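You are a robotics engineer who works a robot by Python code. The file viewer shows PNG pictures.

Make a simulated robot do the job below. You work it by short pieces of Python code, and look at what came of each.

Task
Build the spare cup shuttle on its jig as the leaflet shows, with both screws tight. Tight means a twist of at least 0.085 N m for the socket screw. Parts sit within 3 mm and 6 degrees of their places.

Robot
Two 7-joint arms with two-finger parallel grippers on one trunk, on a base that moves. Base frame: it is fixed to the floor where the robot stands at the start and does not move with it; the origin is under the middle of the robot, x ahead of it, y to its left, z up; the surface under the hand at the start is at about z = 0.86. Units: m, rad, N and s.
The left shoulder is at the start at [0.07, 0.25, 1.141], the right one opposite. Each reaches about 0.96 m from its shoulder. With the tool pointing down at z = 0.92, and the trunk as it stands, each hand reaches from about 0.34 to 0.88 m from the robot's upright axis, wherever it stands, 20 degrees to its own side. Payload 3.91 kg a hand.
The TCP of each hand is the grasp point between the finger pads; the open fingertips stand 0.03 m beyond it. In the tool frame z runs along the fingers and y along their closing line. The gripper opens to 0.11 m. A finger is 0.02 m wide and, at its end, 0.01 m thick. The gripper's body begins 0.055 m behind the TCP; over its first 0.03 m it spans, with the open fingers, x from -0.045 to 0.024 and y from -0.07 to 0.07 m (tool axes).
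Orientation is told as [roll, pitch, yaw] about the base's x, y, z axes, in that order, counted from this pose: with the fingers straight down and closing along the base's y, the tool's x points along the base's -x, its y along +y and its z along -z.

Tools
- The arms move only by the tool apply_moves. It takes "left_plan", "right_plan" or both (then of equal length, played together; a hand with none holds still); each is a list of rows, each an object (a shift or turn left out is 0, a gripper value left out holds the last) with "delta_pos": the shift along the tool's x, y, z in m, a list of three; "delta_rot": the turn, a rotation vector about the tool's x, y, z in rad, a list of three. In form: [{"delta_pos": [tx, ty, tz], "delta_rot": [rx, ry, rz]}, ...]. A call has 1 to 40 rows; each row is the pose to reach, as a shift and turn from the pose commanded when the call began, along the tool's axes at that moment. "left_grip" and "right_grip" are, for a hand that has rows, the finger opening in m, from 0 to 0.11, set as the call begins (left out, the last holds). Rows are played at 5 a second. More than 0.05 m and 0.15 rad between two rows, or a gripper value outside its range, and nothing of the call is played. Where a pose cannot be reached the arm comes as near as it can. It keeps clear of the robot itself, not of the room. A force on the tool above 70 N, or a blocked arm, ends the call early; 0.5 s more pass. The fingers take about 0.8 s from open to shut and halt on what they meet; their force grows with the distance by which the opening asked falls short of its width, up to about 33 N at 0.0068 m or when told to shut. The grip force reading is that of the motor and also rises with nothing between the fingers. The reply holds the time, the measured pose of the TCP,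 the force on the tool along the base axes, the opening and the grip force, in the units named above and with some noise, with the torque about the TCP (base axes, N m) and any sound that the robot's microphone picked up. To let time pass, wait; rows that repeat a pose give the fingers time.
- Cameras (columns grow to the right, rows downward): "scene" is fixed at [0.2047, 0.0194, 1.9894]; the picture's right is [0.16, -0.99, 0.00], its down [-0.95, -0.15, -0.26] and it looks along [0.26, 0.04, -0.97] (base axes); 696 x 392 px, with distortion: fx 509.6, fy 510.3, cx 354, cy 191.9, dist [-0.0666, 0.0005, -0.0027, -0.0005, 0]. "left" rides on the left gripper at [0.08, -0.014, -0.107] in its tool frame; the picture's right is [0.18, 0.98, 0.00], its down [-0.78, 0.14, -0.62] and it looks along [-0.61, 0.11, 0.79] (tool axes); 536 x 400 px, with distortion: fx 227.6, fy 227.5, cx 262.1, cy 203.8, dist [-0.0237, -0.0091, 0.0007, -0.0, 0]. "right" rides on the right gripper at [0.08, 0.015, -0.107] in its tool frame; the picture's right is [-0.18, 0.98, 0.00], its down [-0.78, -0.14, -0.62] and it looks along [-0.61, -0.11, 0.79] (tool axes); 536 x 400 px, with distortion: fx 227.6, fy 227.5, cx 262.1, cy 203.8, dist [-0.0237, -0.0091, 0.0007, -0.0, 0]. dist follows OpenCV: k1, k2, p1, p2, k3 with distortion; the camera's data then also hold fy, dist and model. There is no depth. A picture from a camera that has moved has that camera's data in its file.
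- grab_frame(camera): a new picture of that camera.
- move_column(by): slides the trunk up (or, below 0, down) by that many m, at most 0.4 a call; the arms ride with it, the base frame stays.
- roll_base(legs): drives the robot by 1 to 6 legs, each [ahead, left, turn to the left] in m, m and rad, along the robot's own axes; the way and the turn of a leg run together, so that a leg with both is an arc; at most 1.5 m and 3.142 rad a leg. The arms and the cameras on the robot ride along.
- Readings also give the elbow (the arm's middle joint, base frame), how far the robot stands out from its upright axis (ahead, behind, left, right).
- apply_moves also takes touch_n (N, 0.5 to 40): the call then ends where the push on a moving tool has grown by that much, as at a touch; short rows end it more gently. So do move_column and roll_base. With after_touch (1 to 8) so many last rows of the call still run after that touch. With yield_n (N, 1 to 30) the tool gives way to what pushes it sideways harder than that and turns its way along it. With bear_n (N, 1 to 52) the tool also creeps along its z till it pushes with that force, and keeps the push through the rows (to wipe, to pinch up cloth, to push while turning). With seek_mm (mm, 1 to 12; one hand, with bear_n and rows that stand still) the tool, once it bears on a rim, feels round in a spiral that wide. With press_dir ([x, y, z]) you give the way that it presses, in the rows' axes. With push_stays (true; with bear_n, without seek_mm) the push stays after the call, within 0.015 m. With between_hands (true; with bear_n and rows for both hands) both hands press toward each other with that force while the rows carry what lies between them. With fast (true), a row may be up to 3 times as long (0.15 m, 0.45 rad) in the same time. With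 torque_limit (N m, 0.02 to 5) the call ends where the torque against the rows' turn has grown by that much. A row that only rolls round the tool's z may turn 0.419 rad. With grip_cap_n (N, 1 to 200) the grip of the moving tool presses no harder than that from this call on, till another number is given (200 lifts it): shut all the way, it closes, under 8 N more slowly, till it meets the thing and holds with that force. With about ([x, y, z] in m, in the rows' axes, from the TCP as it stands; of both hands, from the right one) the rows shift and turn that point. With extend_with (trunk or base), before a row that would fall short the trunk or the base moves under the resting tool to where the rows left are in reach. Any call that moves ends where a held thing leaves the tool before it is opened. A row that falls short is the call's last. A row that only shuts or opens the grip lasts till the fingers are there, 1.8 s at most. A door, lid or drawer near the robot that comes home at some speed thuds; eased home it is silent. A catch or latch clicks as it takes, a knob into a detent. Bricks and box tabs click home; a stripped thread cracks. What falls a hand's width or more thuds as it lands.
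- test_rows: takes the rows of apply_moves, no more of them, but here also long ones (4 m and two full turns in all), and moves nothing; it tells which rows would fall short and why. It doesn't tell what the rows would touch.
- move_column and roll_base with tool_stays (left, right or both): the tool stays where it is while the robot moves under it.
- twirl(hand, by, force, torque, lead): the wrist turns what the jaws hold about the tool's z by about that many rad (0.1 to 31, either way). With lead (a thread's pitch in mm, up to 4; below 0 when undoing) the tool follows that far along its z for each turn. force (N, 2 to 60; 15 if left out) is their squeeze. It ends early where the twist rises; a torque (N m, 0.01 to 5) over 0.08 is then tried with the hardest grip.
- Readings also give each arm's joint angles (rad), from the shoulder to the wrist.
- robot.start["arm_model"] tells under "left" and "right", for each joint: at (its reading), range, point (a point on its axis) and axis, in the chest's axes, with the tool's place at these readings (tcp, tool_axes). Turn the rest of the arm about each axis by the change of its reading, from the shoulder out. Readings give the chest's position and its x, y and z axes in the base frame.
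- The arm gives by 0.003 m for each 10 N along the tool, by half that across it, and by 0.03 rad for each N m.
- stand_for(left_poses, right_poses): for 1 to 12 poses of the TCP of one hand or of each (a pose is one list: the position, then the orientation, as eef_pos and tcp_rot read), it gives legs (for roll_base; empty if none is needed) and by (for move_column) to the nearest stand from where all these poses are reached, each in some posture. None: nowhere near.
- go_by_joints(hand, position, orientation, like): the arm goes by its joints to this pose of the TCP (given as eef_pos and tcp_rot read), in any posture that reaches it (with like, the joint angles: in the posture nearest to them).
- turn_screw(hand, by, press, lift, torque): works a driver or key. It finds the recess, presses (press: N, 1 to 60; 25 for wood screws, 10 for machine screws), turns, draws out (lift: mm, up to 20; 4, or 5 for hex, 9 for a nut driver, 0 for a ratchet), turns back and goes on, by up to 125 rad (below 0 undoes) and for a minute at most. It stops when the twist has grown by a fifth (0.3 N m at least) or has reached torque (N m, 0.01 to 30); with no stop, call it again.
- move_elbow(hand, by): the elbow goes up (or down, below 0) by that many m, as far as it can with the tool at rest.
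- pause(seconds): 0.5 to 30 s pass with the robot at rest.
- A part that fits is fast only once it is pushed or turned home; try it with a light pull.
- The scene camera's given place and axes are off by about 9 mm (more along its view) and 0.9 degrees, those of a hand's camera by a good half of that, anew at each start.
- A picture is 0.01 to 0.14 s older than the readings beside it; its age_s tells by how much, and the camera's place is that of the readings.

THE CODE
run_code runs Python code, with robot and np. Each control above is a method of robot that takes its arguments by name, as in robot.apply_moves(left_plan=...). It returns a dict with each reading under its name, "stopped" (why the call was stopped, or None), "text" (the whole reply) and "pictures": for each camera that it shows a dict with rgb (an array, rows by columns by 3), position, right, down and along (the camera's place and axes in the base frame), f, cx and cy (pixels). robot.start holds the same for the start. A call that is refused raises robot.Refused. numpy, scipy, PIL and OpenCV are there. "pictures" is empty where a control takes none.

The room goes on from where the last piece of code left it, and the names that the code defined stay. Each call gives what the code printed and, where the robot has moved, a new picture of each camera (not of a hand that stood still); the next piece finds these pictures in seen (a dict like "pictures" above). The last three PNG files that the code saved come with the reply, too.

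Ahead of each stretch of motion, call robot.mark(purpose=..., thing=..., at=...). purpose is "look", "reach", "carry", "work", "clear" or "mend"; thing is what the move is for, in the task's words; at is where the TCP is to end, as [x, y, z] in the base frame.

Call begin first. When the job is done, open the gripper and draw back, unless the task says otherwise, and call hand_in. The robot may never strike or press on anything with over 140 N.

Request:
begin()

```text
The code runs in /workdir/runs/start0.
time_s: 0.0
left_eef_pos: [0.6098, 0.3139, 1.1329]
left_tcp_rot: [0.0, 0.001, -0.001]
left_force: [0.5, 0.2, 0.9]
left_moment: [-0.02, -0.01, -0.01]
left_grip_width: 0.1097
left_grasp_force: 0.1
left_joint angles: [1.632, 0.829, -1.171, 1.588, 1.621, -2.012, 0.778]
left_elbow: [0.3538, 0.5337, 1.1661]
right_eef_pos: [0.481, -0.1379, 1.1295]
right_tcp_rot: [-0.001, 0.002, 0.0]
right_force: [1.1, 0.1, -0.8]
right_moment: [0.01, -0.03, 0.01]
right_grip_width: 0.11
right_grasp_force: 0.0
right_joint angles: [1.611, 0.616, -1.108, 1.974, -1.337, 2.0, -1.724]
right_elbow: [0.4077, -0.4654, 1.1633]
trunk travel left (down, up): [-0.576, 0.364]
robot x, y, heading: [-0.0051, -0.0006, -0.0]
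stands out: [0.667, 0.29, 0.617, 0.546]
chest position: [0.0045, 0.0014, 1.141]
chest axes: [[1.0, 0.0, -0.0041], [0.0, 1.0, -0.0005], [0.0041, 0.0005, 1.0]]
at 0 s; pictures: scene, right, left
```

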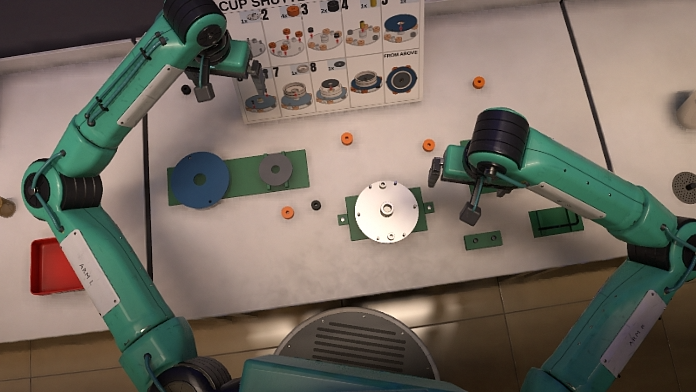

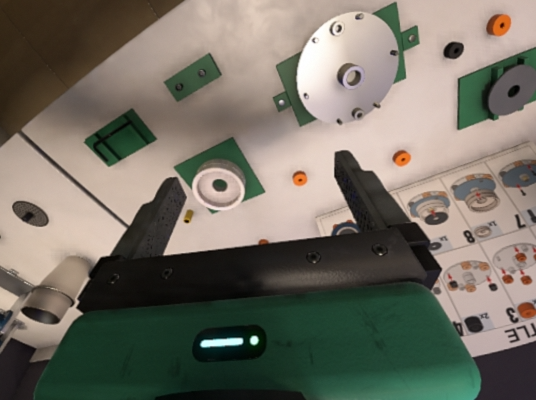

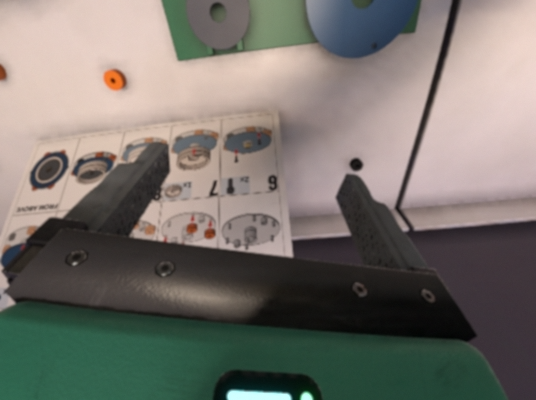

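```python
import numpy as np, cv2
from PIL import Image
print(robot.start.keys())
P=robot.start['pictures']
for k,v in P.items():
    print(k,{a:b for a,b in v.items() if a!='rgb'}, v['rgb'].shape)
def crop(pic,x0,y0,x1,y1,s,name,rot=0):
    im=pic['rgb'] if isinstance(pic,dict) else pic
    c=im[y0:y1,x0:x1]
    c=cv2.resize(c,None,fx=s,fy=s,interpolation=cv2.INTER_CUBIC)
    if rot: c=np.rot90(c,rot)
    Image.fromarray(np.ascontiguousarray(c).astype(np.uint8)).save(name)
crop(P['scene'],210,0,440,135,6,'a.png')
crop(P['scene'],150,110,450,260,5,'b.png')
crop(P['scene'],400,50,696,280,5,'c.png')
print(robot.start['arm_model'])
```

```text
dict_keys(['stopped', 'text', 'time_s', 'left_eef_pos', 'left_tcp_rot', 'left_force', 'left_moment', 'left_grip_width', 'left_grasp_force', 'left_joint angles', 'left_elbow', 'right_eef_pos', 'right_tcp_rot', 'right_force', 'right_moment', 'right_grip_width', 'right_grasp_force', 'right_joint angles', 'right_elbow', 'trunk travel left (down, up)', 'robot x, y, heading', 'stands out', 'chest position', 'chest axes', 'pictures', 'arm_model'])
scene {'position': array([0.2047, 0.0194, 1.9894]), 'right': array([ 0.1604, -0.987 ,  0.    ]), 'down': array([-0.9527, -0.1549, -0.2615]), 'along': array([ 0.2581,  0.042 , -0.9652]), 'f': 509.6, 'cx': 354.0, 'cy': 191.9, 'fy': 510.3, 'dist': array([-0.0666,  0.0005, -0.0027, -0.0005,  0.    ]), 'model': 'radial', 'age_s': 0.107} (392, 696, 3)
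right {'position': array([ 0.4023, -0.1222,  1.2372]), 'right': array([ 0.1759,  0.9844, -0.0013]), 'down': array([ 0.7774, -0.1382,  0.6137]), 'along': array([ 0.6039, -0.1089, -0.7896]), 'f': 227.6, 'cx': 262.1, 'cy': 203.8, 'fy': 227.5, 'dist': array([-0.0237, -0.0091,  0.0007, -0.    ,  0.    ]), 'model': 'radial', 'age_s': 0.102} (400, 536, 3)
left {'position': array([0.5281, 0.2999, 1.2393]), 'right': array([-0.1771,  0.9842, -0.0011]), 'down': array([0.7769, 0.1404, 0.6137]), 'along': array([ 0.6042,  0.1078, -0.7895]), 'f': 227.6, 'cx': 262.1, 'cy': 203.8, 'fy': 227.5, 'dist': array([-0.0237, -0.0091,  0.0007, -0.    ,  0.    ]), 'model': 'radial', 'age_s': 0.101} (400, 536, 3)
{'left': {'at': [1.63171, 0.82973, -1.17146, 1.58808, 1.62211, -2.01184, 0.77772], 'range': [[-1.15192, 2.96706], [-0.40143, 2.56563], [-2.56563, 2.56563], [0.03491, 2.51327], [-2.86234, 2.86234], [-2.00713, 2.00713], [-3.00197, 3.00197]], 'point': [[0.0653, 0.1738, 0.0007], [0.0653, 0.2494, 0.0007], [0.1462, 0.3379, 0.006], [0.3479, 0.5321, 0.0271], [0.4375, 0.4714, 0.0791], [0.5988, 0.3117, 0.1876], [0.5992, 0.3118, 0.1326]], 'axis': [[0.0, -1.0, -0.0005], [-0.065, -0.0005, 0.9979], [-0.6737, -0.7377, -0.0442], [0.3461, -0.2621, -0.9009], [-0.6413, 0.6348, -0.431], [-0.7017, -0.7125, -0.0053], [-0.007, -0.0006, 1.0]], 'slides': [False, False, False, False, False, False, False], 'tcp': [0.6002, 0.3118, -0.0024], 'tool_axes': [[-1.0, 0.0, -0.007], [0.0, 1.0, 0.0006], [0.007, 0.0006, -1.0]]}, 'right': {'at': [1.61111, 0.6154, -1.10846, 1.97432, -1.33727, 1.99962, -1.72421], 'range': [[-1.15192, 2.96706], [-0.40143, 2.56563], [-2.56563, 2.56563], [0.03491, 2.51327], [-2.86234, 2.86234], [-2.00713, 2.00713], [-3.00197, 3.00197]], 'point': [[0.0653, -0.175, 0.0005], [0.0653, -0.2506, 0.0005],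 [0.1632, -0.3199, 0.0048], [0.4015, -0.4669, 0.0242], [0.4366, -0.3654, 0.078], [0.4708, -0.1393, 0.1829], [0.4712, -0.1393, 0.1279]], 'axis': [[0.0, -1.0, -0.0005], [0.0444, 0.0005, -0.999], [0.8157, -0.5774, 0.036], [-0.297, -0.3646, 0.8825], [0.1362, 0.8986, 0.4171], [-0.9882, 0.1531, -0.0071], [0.0073, 0.0003, -1.0]], 'slides': [False, False, False, False, False, False, False], 'tcp': [0.4722, -0.1393, -0.0071], 'tool_axes': [[-1.0, 0.0004, -0.0073], [0.0004, 1.0, 0.0003], [0.0073, 0.0003, -1.0]]}}
at 0 s; pictures: a.png, b.png, c.png
```

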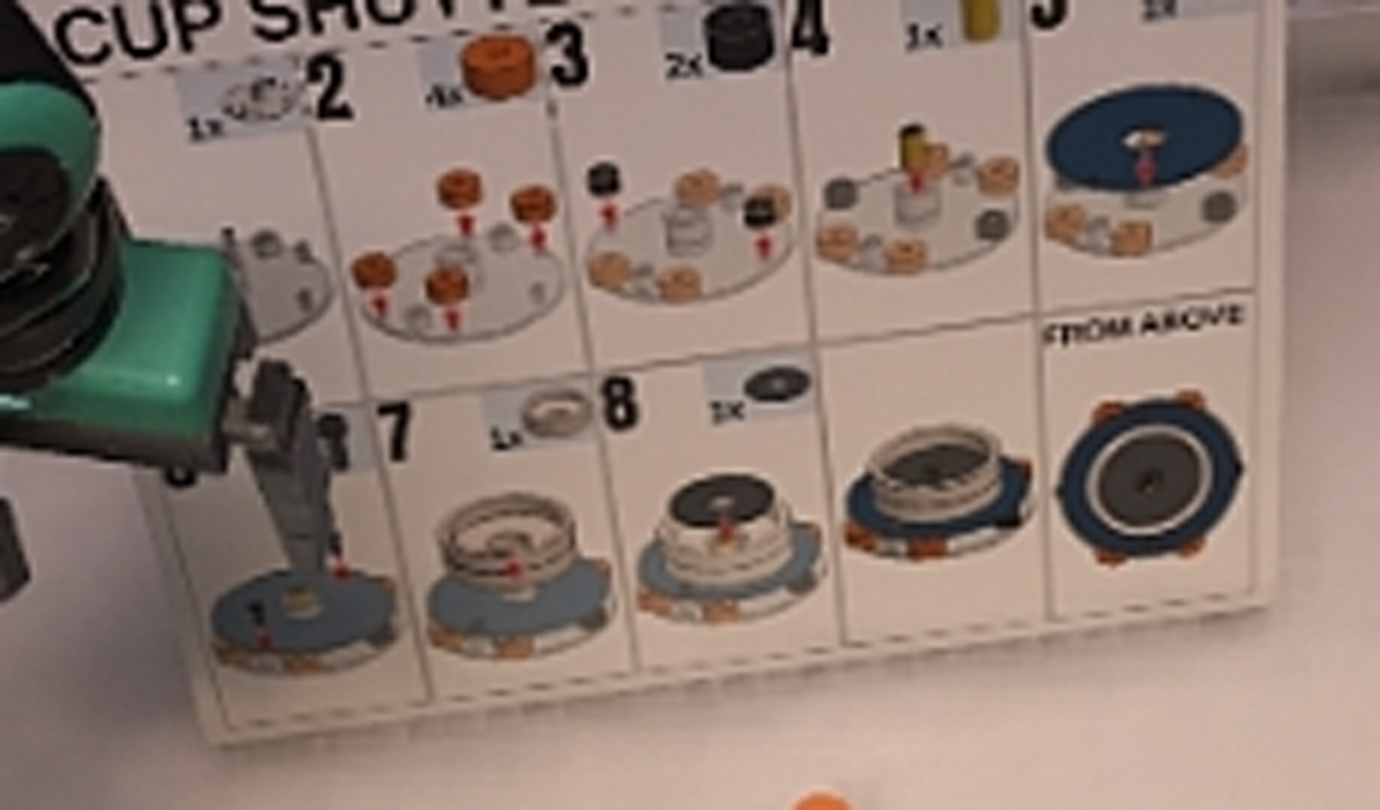

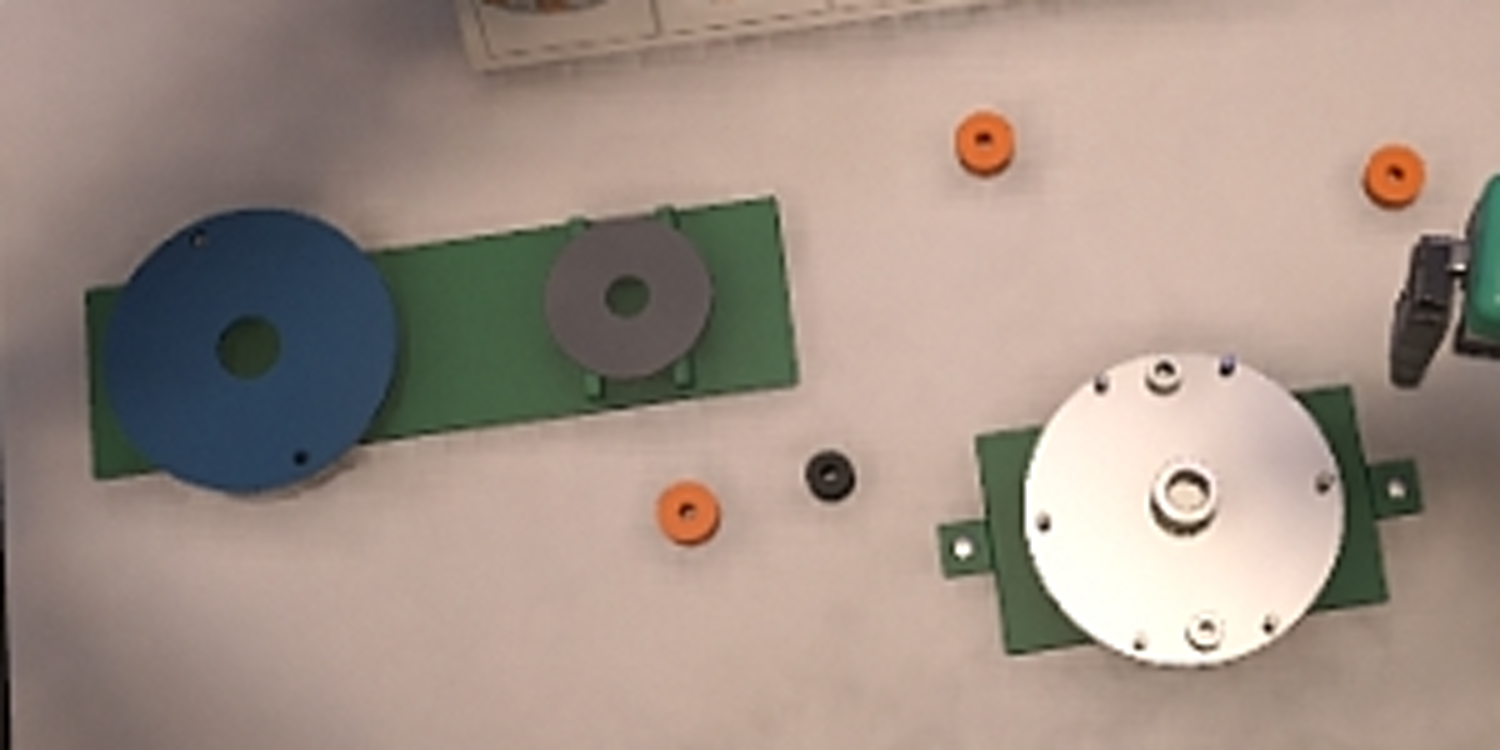

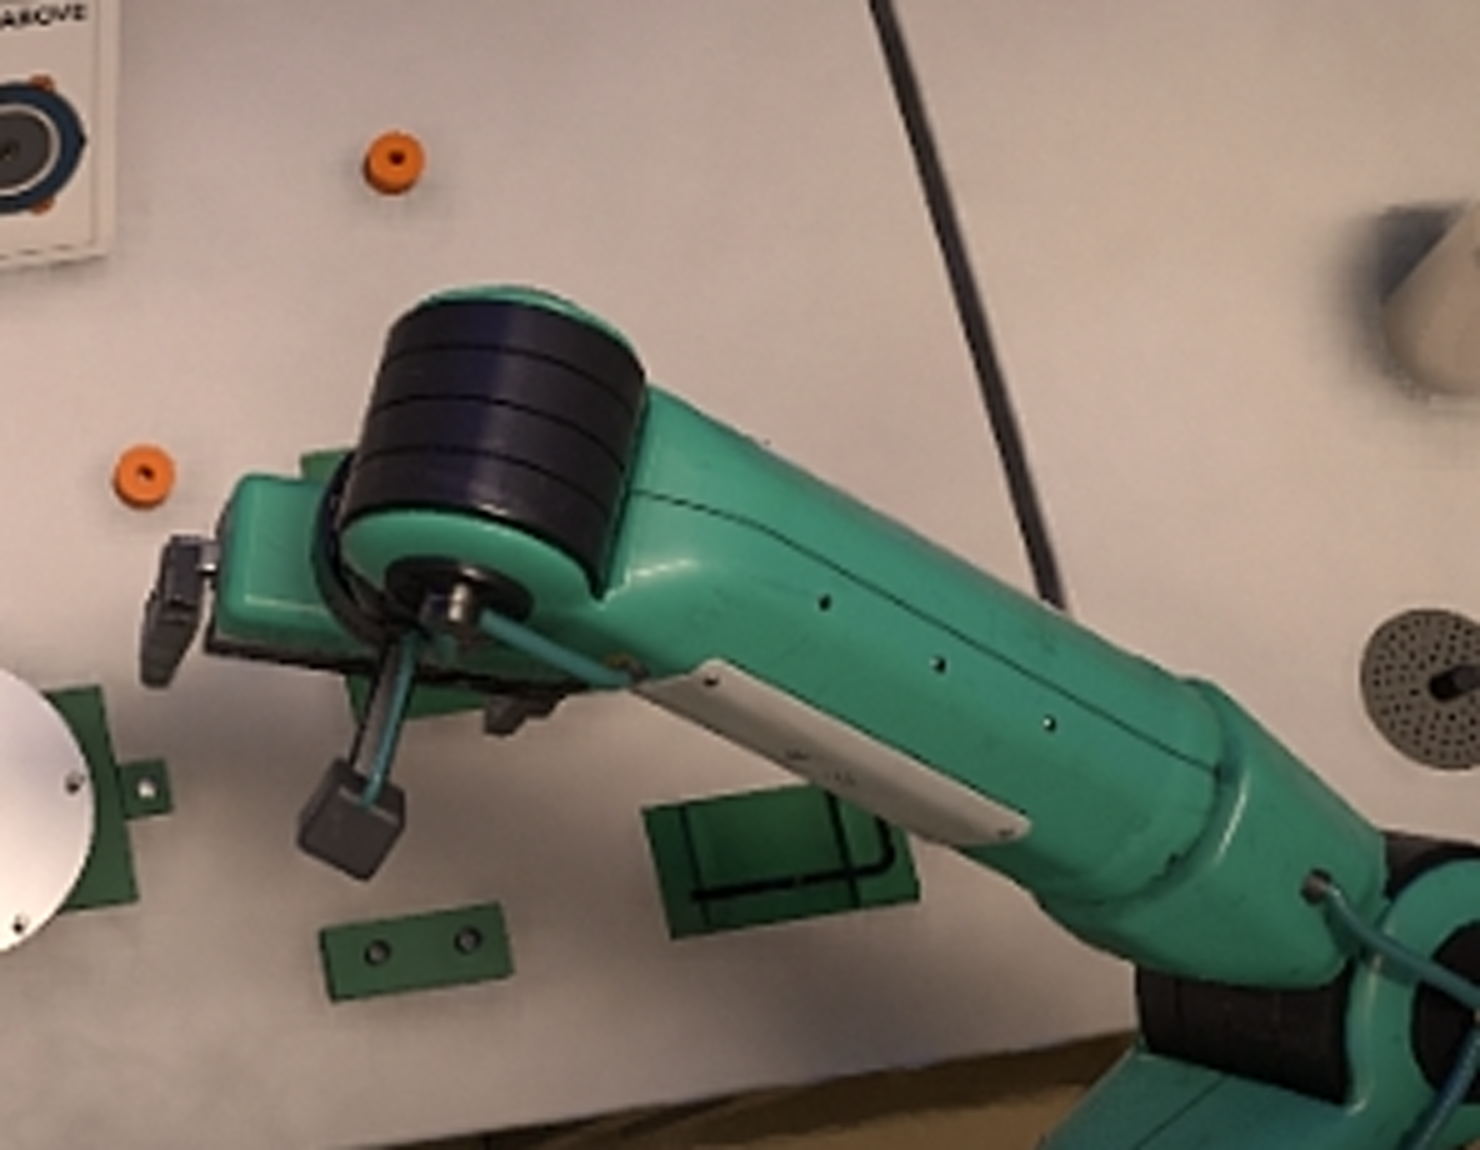

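```python
import time
def grab(cam,n=6):
    acc=None
    for i in range(n):
        r=robot.grab_frame(camera=cam)
        p=r['pictures'][cam]
        acc=p['rgb'].astype(float) if acc is None else acc+p['rgb']
    p=dict(p); p['rgb']=np.clip(acc/n+0.5,0,255).astype(np.uint8); p['f32']=acc/n
    return p
t=time.time()
S0=grab('scene',10);R0=grab('right',10);L0=grab('left',10)
print(time.time()-t)
r=robot.grab_frame(camera='right');print(r['text'], r.keys())
crop(R0,60,0,330,250,5,'a.png',2)
crop(R0,270,0,536,180,5,'b.png',2)
crop(L0,0,100,300,270,5,'c.png',2)
```

```text
16.43425416946411
taken dict_keys(['stopped', 'text', 'taken', 'pictures'])
at 0 s; pictures: a.png, b.png, c.png
```

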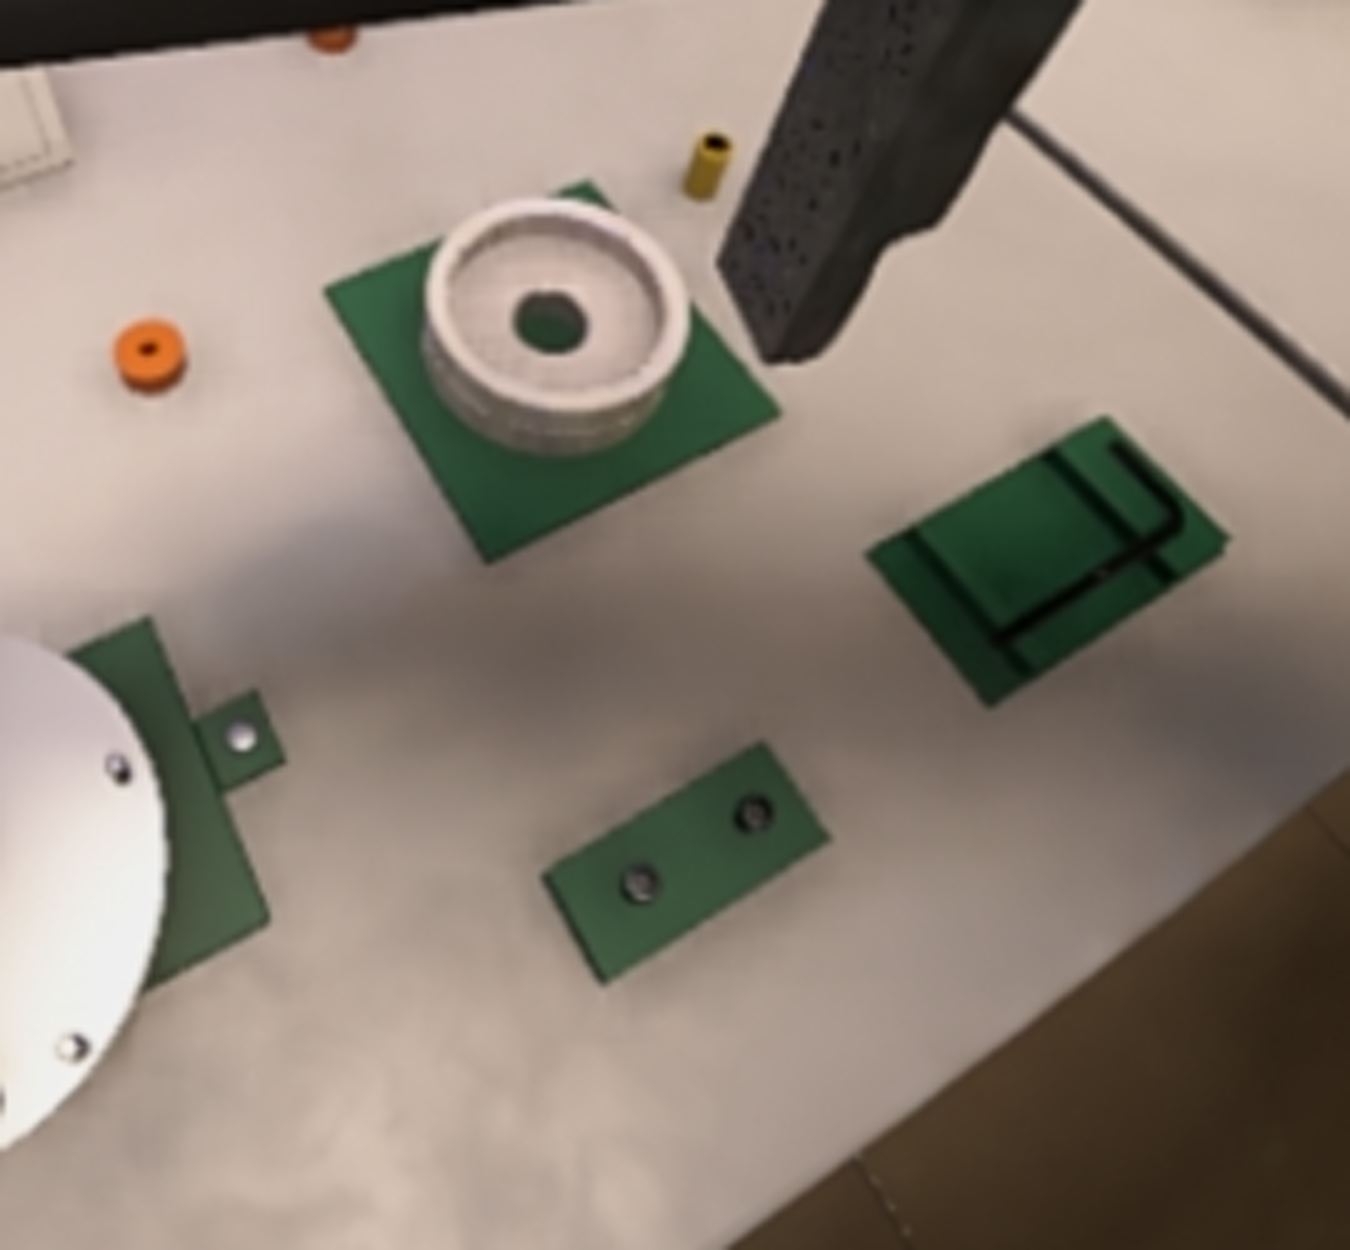

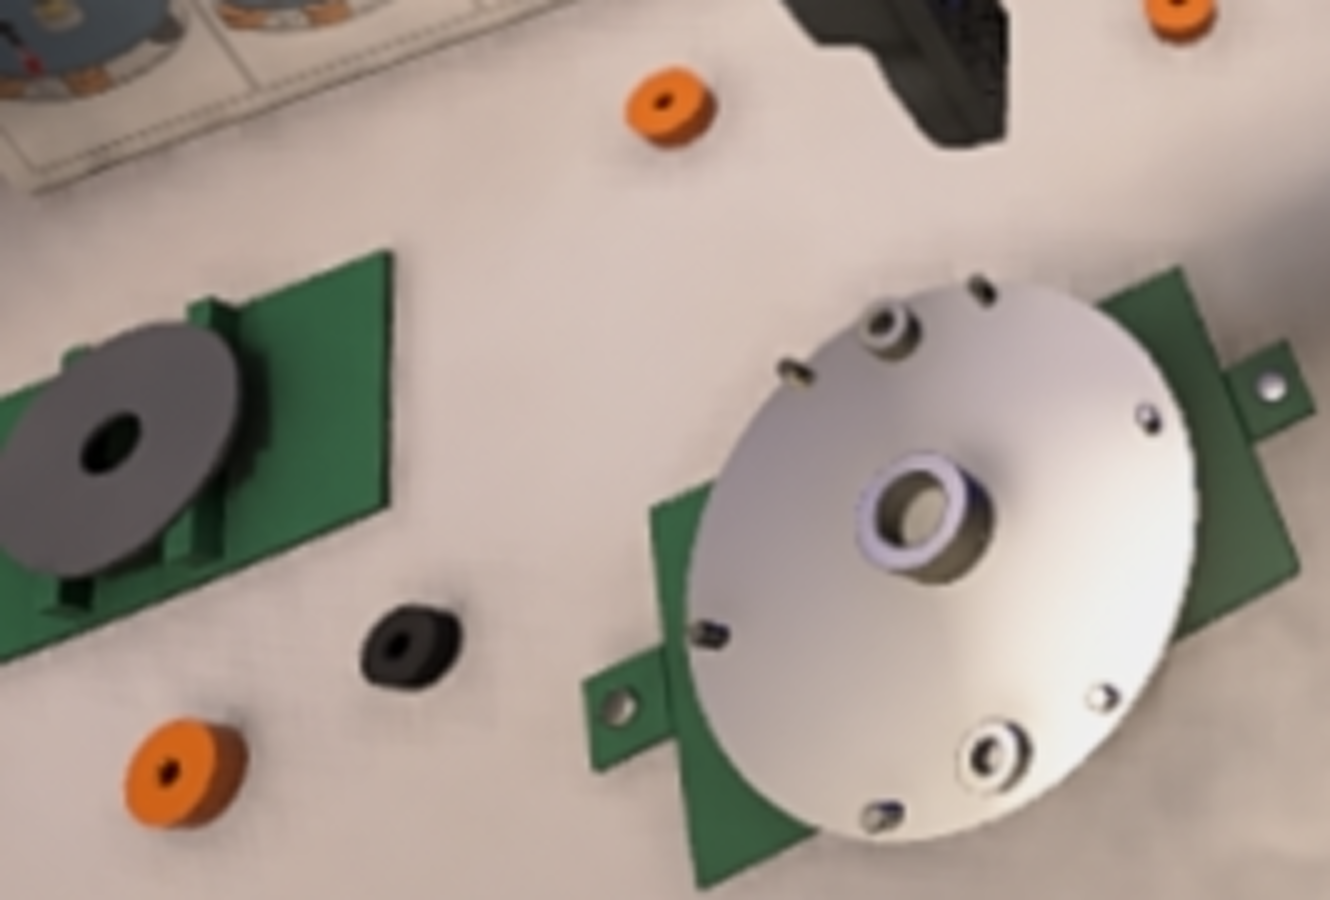

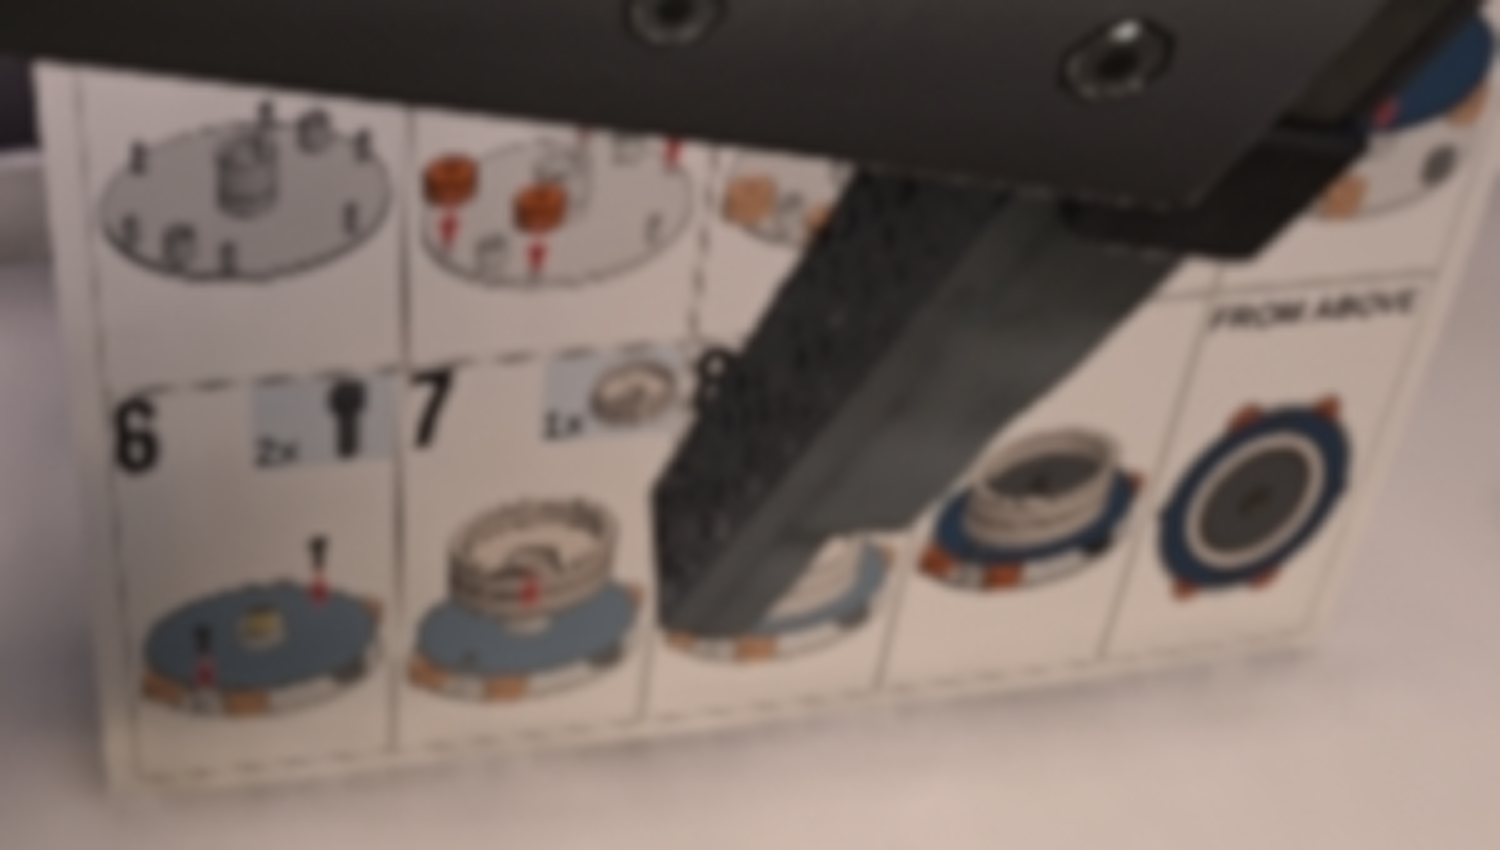

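```python
from scipy.spatial.transform import Rotation as Rot
def KD(p): return np.array([[p['f'],0,p['cx']],[0,p['fy'],p['cy']],[0,0,1]]),np.array(p['dist'],float)
def CR(p): return np.array([p['right'],p['down'],p['along']]).T
def ray(p,uv):
    K,D=KD(p)
    x=cv2.undistortPointsIter(np.array([[uv]],float),K,D,None,None,(3,100,1e-10))[0,0]
    d=CR(p)@np.array([x[0],x[1],1]); return np.array(p['position']),d/np.linalg.norm(d)
def bp(p,uv,z):
    o,d=ray(p,uv); return o+d*(z-o[2])/d[2]
def proj(p,X):
    K,D=KD(p); X=np.atleast_2d(X).astype(float)
    Xc=(X-p['position'])@CR(p)
    return cv2.projectPoints(Xc,np.zeros(3),np.zeros(3),K,D)[0][:,0]
def tri(obs):
    A=np.zeros((3,3));b=np.zeros(3)
    for p,uv in obs:
        o,d=ray(p,uv);M=np.eye(3)-np.outer(d,d);A+=M;b+=M@o
    X=np.linalg.solve(A,b)
    return X,[np.round(proj(p,X)[0]-uv,1) for p,uv in obs]
def ortho(p,cx,cy,z,half,res=0.0002,name=None,grid=0.01):
    n=int(2*half/res)
    xs=cx+half-np.arange(n)*res; ys=cy+half-np.arange(n)*res
    X,Y=np.meshgrid(xs,ys,indexing='ij')
    Xc=(np.stack([X,Y,np.full_like(X,z)],-1)-p['position'])@CR(p)
    x=Xc[...,0]/Xc[...,2];y=Xc[...,1]/Xc[...,2];r2=x*x+y*y
    k1,k2,p1,p2,k3=p['dist'];f=1+k1*r2+k2*r2*r2
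    u=p['f']*(x*f+2*p1*x*y+p2*(r2+2*x*x))+p['cx'];v=p['fy']*(y*f+p1*(r2+2*y*y)+2*p2*x*y)+p['cy']
    im=cv2.remap(p['rgb'],u.astype(np.float32),v.astype(np.float32),cv2.INTER_CUBIC)
    if grid:
        for g in np.arange(np.ceil((cx-half)/grid),np.floor((cx+half)/grid)+1)*grid:
            r=int(round((cx+half-g)/res)); cv2.line(im,(0,r),(12,r),(255,255,0),1); cv2.putText(im,'%.2f'%g,(14,r+4),0,0.35,(255,255,0),1)
        for g in np.arange(np.ceil((cy-half)/grid),np.floor((cy+half)/grid)+1)*grid:
            c=int(round((cy+half-g)/res)); cv2.line(im,(c,0),(c,12),(255,255,0),1); cv2.putText(im,'%.2f'%g,(c-14,24),0,0.35,(255,255,0),1)
    if name: Image.fromarray(im).save(name)
    return im
np.set_printoptions(precision=4,suppress=True)
def sb(x,y): return (150+(x+.5)/5-.5,110+(y+.5)/5-.5)
def sc(x,y): return (400+(x+.5)/5-.5,50+(y+.5)/5-.5)
def ra(x,y): return (60+(1350-1-x+.5)/5-.5,(1250-1-y+.5)/5-.5)
def rb(x,y): return (270+(1330-1-x+.5)/5-.5,(900-1-y+.5)/5-.5)
pts={'o1':(sb(688,511),rb(169,772)),'k1':(sb(829,474),rb(397,646)),'o2':(sb(984,139),rb(663,101)),'o3':(sb(1395,173),ra(149,348)),
'hub':(sb(1185,491),rb(912,511)),'bossF':(sb(1163,373),rb(882,323)),'bossN':(sb(1205,629),rb(987,757)),
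'tabL':(sb(963,547),rb(619,706)),'tabR':(sb(1397,487),rb(1271,386)),'disc':(sb(628,296),rb(111,442)),
'sc1':(sc(376,951),ra(640,882)),'sc2':(sc(468,939),ra(755,813)),'keytip':(sc(692,895),ra(995,641)),
'pFL':(sb(1101,381),rb(786,368)),'pFR':(sb(1228,362),rb(977,285)),'pL':(sb(1043,520),rb(700,632)),'pR':(sb(1325,481),rb(1146,414)),'pNL':(sb(1139,639),rb(872,819)),'pNR':(sb(1270,622),rb(1100,697))}
for k,(a,b) in pts.items():
    X,e=tri([(S0,a),(R0,b)]);print(k,X,e,bp(S0,a,0.87),bp(R0,b,0.87))
print(bp(S0,sc(395,158),0.87),bp(S0,(186,89),0.87),bp(L0,(356,164),0.87))
print(bp(R0,ra(703,190),0.86))
ortho(R0,0.46,-0.03,0.88,0.1,name='a.png')
ortho(R0,0.40,-0.28,0.875,0.12,name='b.png',res=0.00024)
crop(R0,300,130,536,370,5,'c.png',2)
```

```text
o1 [0.4397 0.2129 0.851 ] [array([-0. , -0.8]), array([-0.1, -1.4])] [0.434  0.2093 0.87  ] [0.4396 0.197  0.87  ]
k1 [0.4671 0.1521 0.8499] [array([ 0. , -0.6]), array([ 0., -1.])] [0.4611 0.1496 0.87  ] [0.465  0.1382 0.87  ]
o2 [0.6426 0.1086 0.8437] [array([ 0.2, -0.3]), array([ 0.2, -0.5])] [0.6316 0.1069 0.87  ] [0.6275 0.093  0.87  ]
o3 [ 0.6596 -0.0895  0.8368] [array([ 0.3, -0.2]), array([ 0.4, -0.4])] [ 0.6459 -0.0856  0.87  ] [ 0.6389 -0.093   0.87  ]
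hub [ 0.4742 -0.01    0.8905] [array([-0., -0.]), array([ 0. , -0.1])] [ 0.4792 -0.0105  0.87  ] [ 0.4785 -0.0033  0.87  ]
bossF [0.5319 0.0073 0.8749] [array([ 0.1, -0.4]), array([ 0.1, -0.7])] [0.5323 0.0074 0.87  ] [0.5346 0.009  0.87  ]
bossN [ 0.4159 -0.0281  0.8809] [array([-0. ,  0.1]), array([0.1, 0.1])] [ 0.4181 -0.0285  0.87  ] [ 0.4162 -0.0253  0.87  ]
tabL [0.444  0.0858 0.8447] [array([-0. , -0.5]), array([-0.1, -0.8])] [0.4377 0.0841 0.87  ] [0.4423 0.0727 0.87  ]
tabR [ 0.5039 -0.1086  0.8382] [array([-0.1,  0.3]), array([0.1, 0.4])] [ 0.4963 -0.105   0.87  ] [ 0.4951 -0.1097  0.87  ]
disc [0.5345 0.2586 0.8594] [array([ 0.2, -0.9]), array([ 0.3, -1.5])] [0.5292 0.2564 0.87  ] [0.533  0.2483 0.87  ]
sc1 [ 0.4337 -0.2114  0.89  ] [array([-0.1,  0. ]), array([-0.,  0.])] [ 0.4379 -0.2156  0.87  ] [ 0.4355 -0.2164  0.87  ]
sc2 [ 0.446 -0.252  0.883] [array([-0.5,  0.4]), array([-0.3,  0.9])] [ 0.4498 -0.2561  0.87  ] [ 0.4465 -0.2558  0.87  ]
keytip [ 0.4838 -0.3561  0.8652] [array([-0.4,  1.3]), array([0.4, 1.9])] [ 0.4857 -0.3551  0.87  ] [ 0.4798 -0.3522  0.87  ]
pFL [0.5227 0.0347 0.8766] [array([ 0. , -0.2]), array([ 0.1, -0.4])] [0.524  0.0348 0.87  ] [0.5255 0.0375 0.87  ]
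pFR [ 0.5414 -0.0211  0.872 ] [array([-0.1,  0.1]), array([-0. ,  0.2])] [ 0.5423 -0.0212  0.87  ] [ 0.5418 -0.0205  0.87  ]
pL [0.4554 0.0507 0.8751] [array([-0. , -0.4]), array([-0.1, -0.7])] [0.4557 0.0507 0.87  ] [0.4569 0.0533 0.87  ]
pR [ 0.4928 -0.0721  0.8737] [array([-0.,  0.]), array([0., 0.])] [ 0.4939 -0.0724  0.87  ] [ 0.4936 -0.0716  0.87  ]
pNL [0.4072 0.0001 0.8802] [array([-0., -0.]), array([-0. , -0.1])] [ 0.409  -0.0001  0.87  ] [0.4075 0.0037 0.87  ]
pNR [ 0.4243 -0.0562  0.8775] [array([-0. ,  0.1]), array([0.1, 0.1])] [ 0.4259 -0.0566  0.87  ] [ 0.4246 -0.0549  0.87  ]
[ 0.8275 -0.1866  0.87  ] [0.6933 0.5123 0.87  ] [0.6901 0.502  0.87  ]
[ 0.6835 -0.3339  0.86  ]
at 0 s; pictures: a.png, b.png, c.png
```

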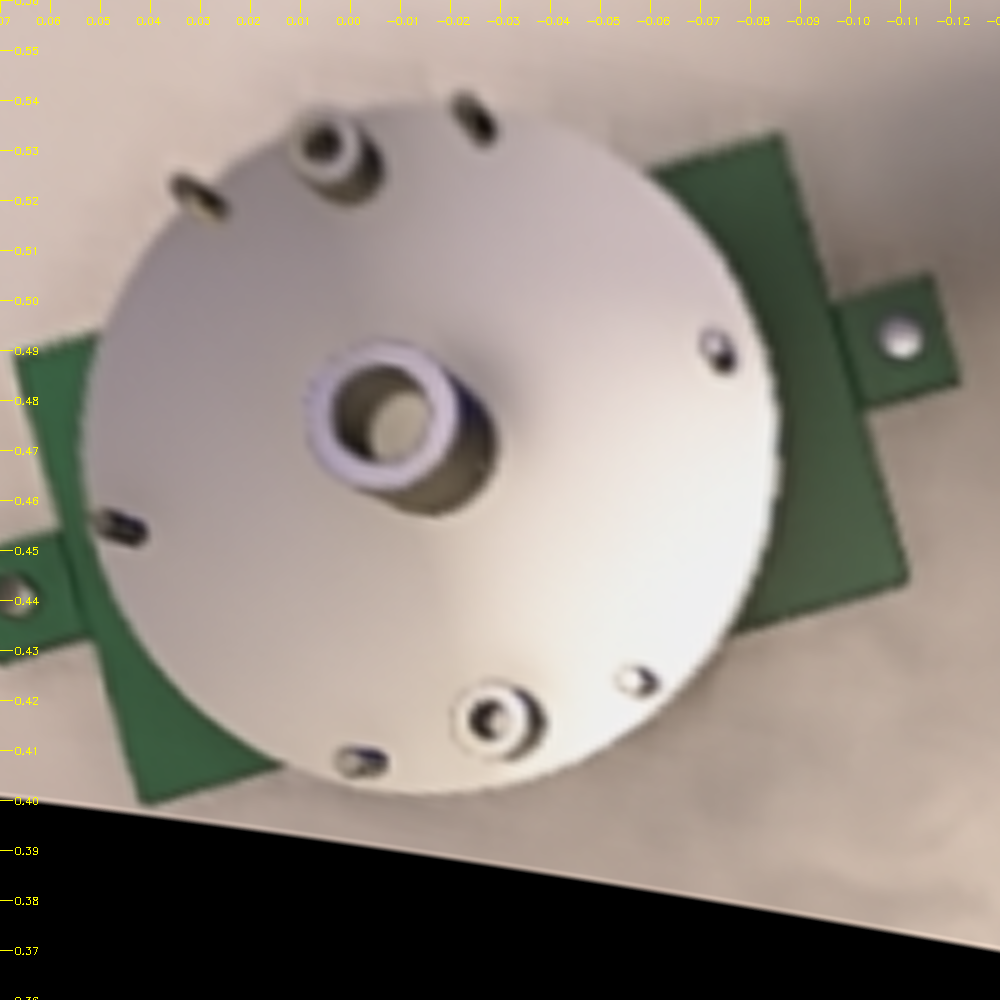

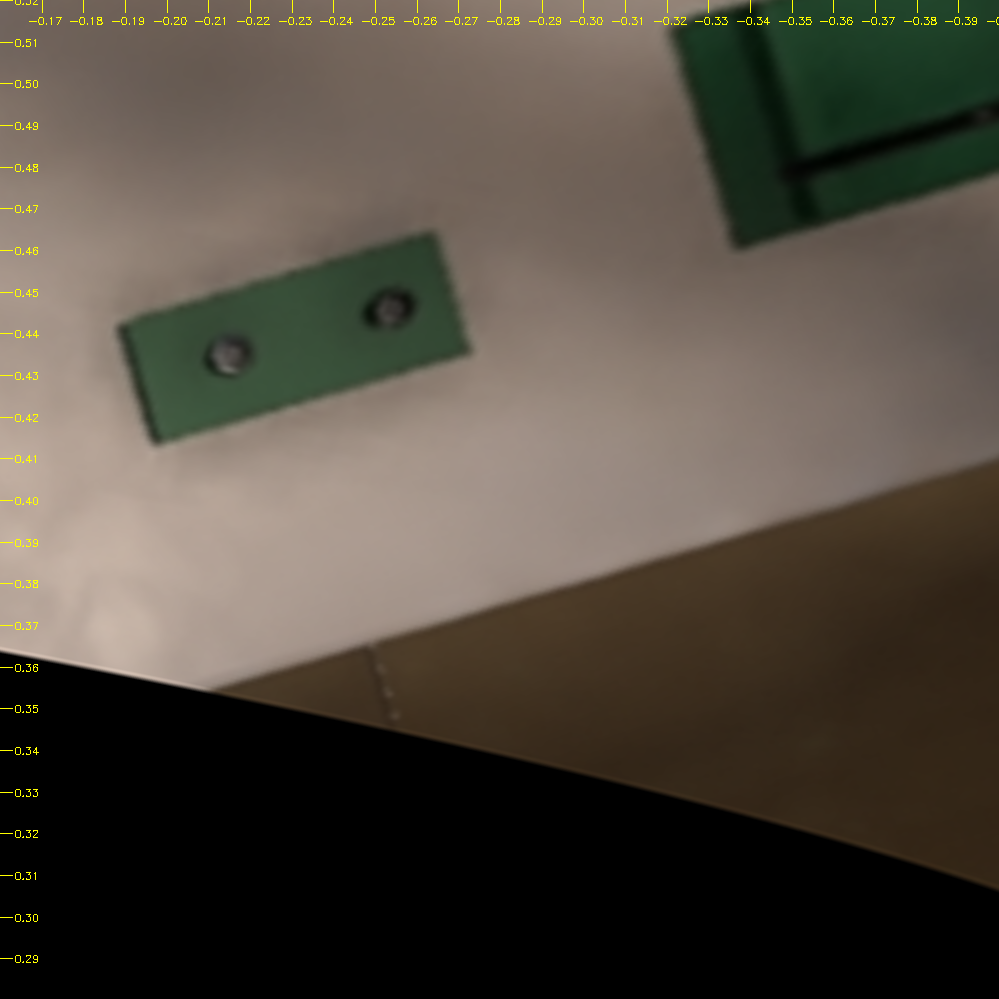

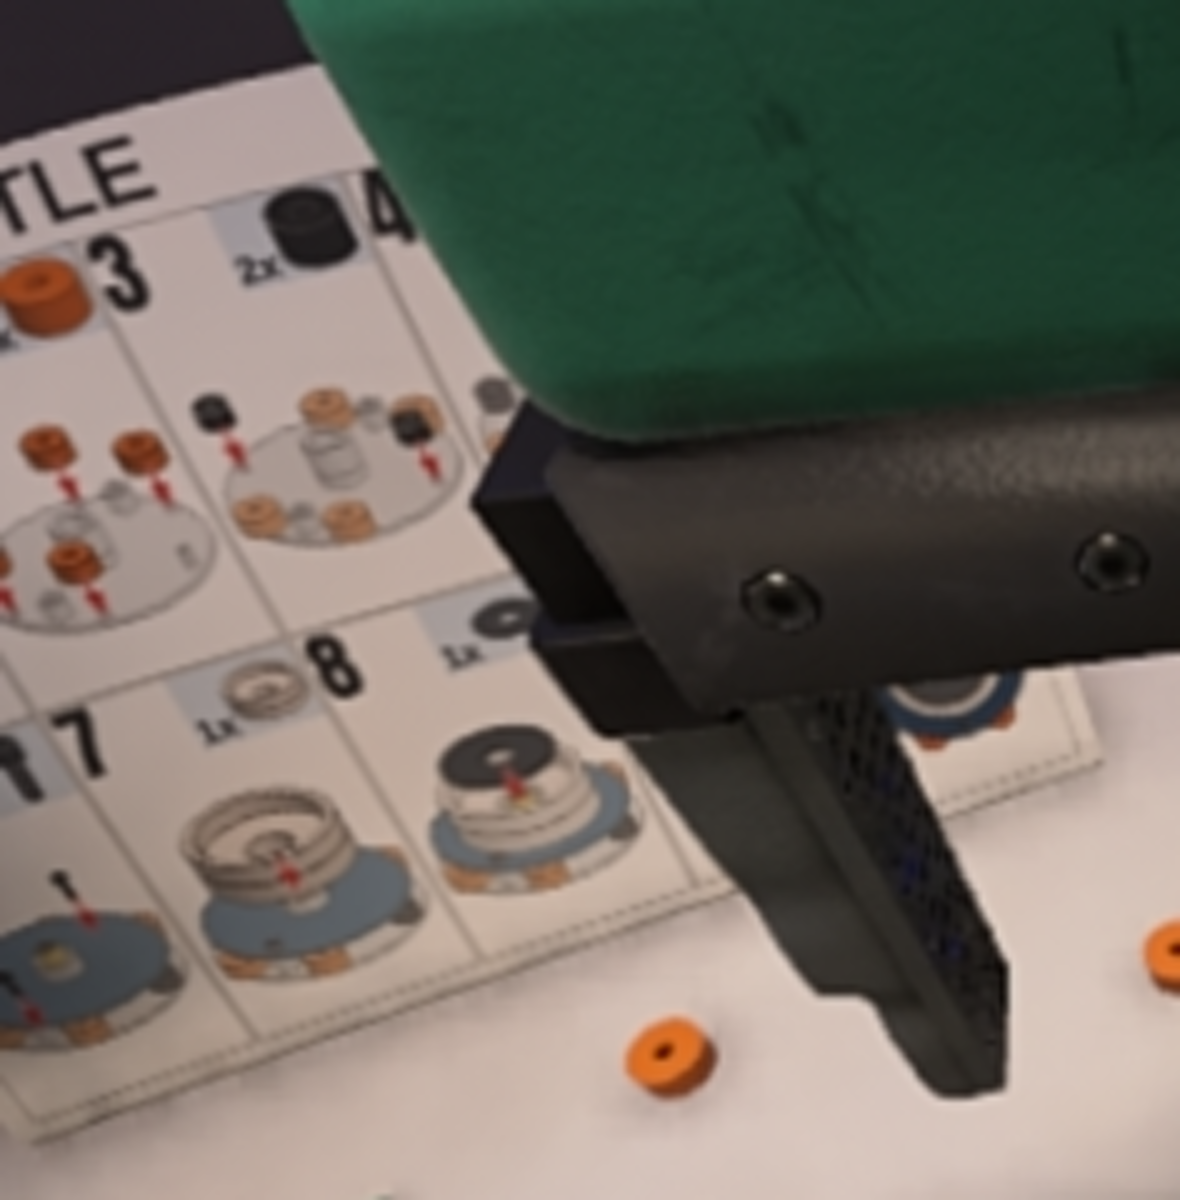

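```python
for i in range(4):
    p=robot.grab_frame(camera='right')['pictures']['right'];print(p['position'],p['along'],p['right'])
crop(L0,0,0,300,150,5,'a.png',2)
crop(L0,280,0,480,200,6,'b.png',2)
ortho(S0,0.5,0.34,0.86,0.17,res=0.0003,name='c.png',grid=0.02)
print(tri([(L0,(114,80)),(R0,rb(663,101))]))
print(tri([(L0,(218,12)),(R0,rb(111,442))]))
print(tri([(L0,(178,61)),(R0,rb(386,252))]))
```

```text
[ 0.4023 -0.1222  1.2372] [ 0.6039 -0.1089 -0.7896] [ 0.1759  0.9844 -0.0013]
[ 0.4023 -0.1222  1.2372] [ 0.6039 -0.1089 -0.7896] [ 0.1759  0.9844 -0.0013]
[ 0.4023 -0.1222  1.2372] [ 0.6039 -0.1089 -0.7896] [ 0.1759  0.9844 -0.0013]
[ 0.4023 -0.1222  1.2372] [ 0.6039 -0.1089 -0.7896] [ 0.1759  0.9844 -0.0013]
(array([0.6251, 0.0936, 0.8692]), [array([-0.5,  1.7]), array([ 0.4, -1.5])])
(array([0.5244, 0.2409, 0.8789]), [array([-1.8,  5. ]), array([ 2.3, -3.9])])
(array([0.5872, 0.1856, 0.8589]), [array([-0.7,  2.1]), array([ 0.7, -1.8])])
at 0 s; pictures: a.png, b.png, c.png
```

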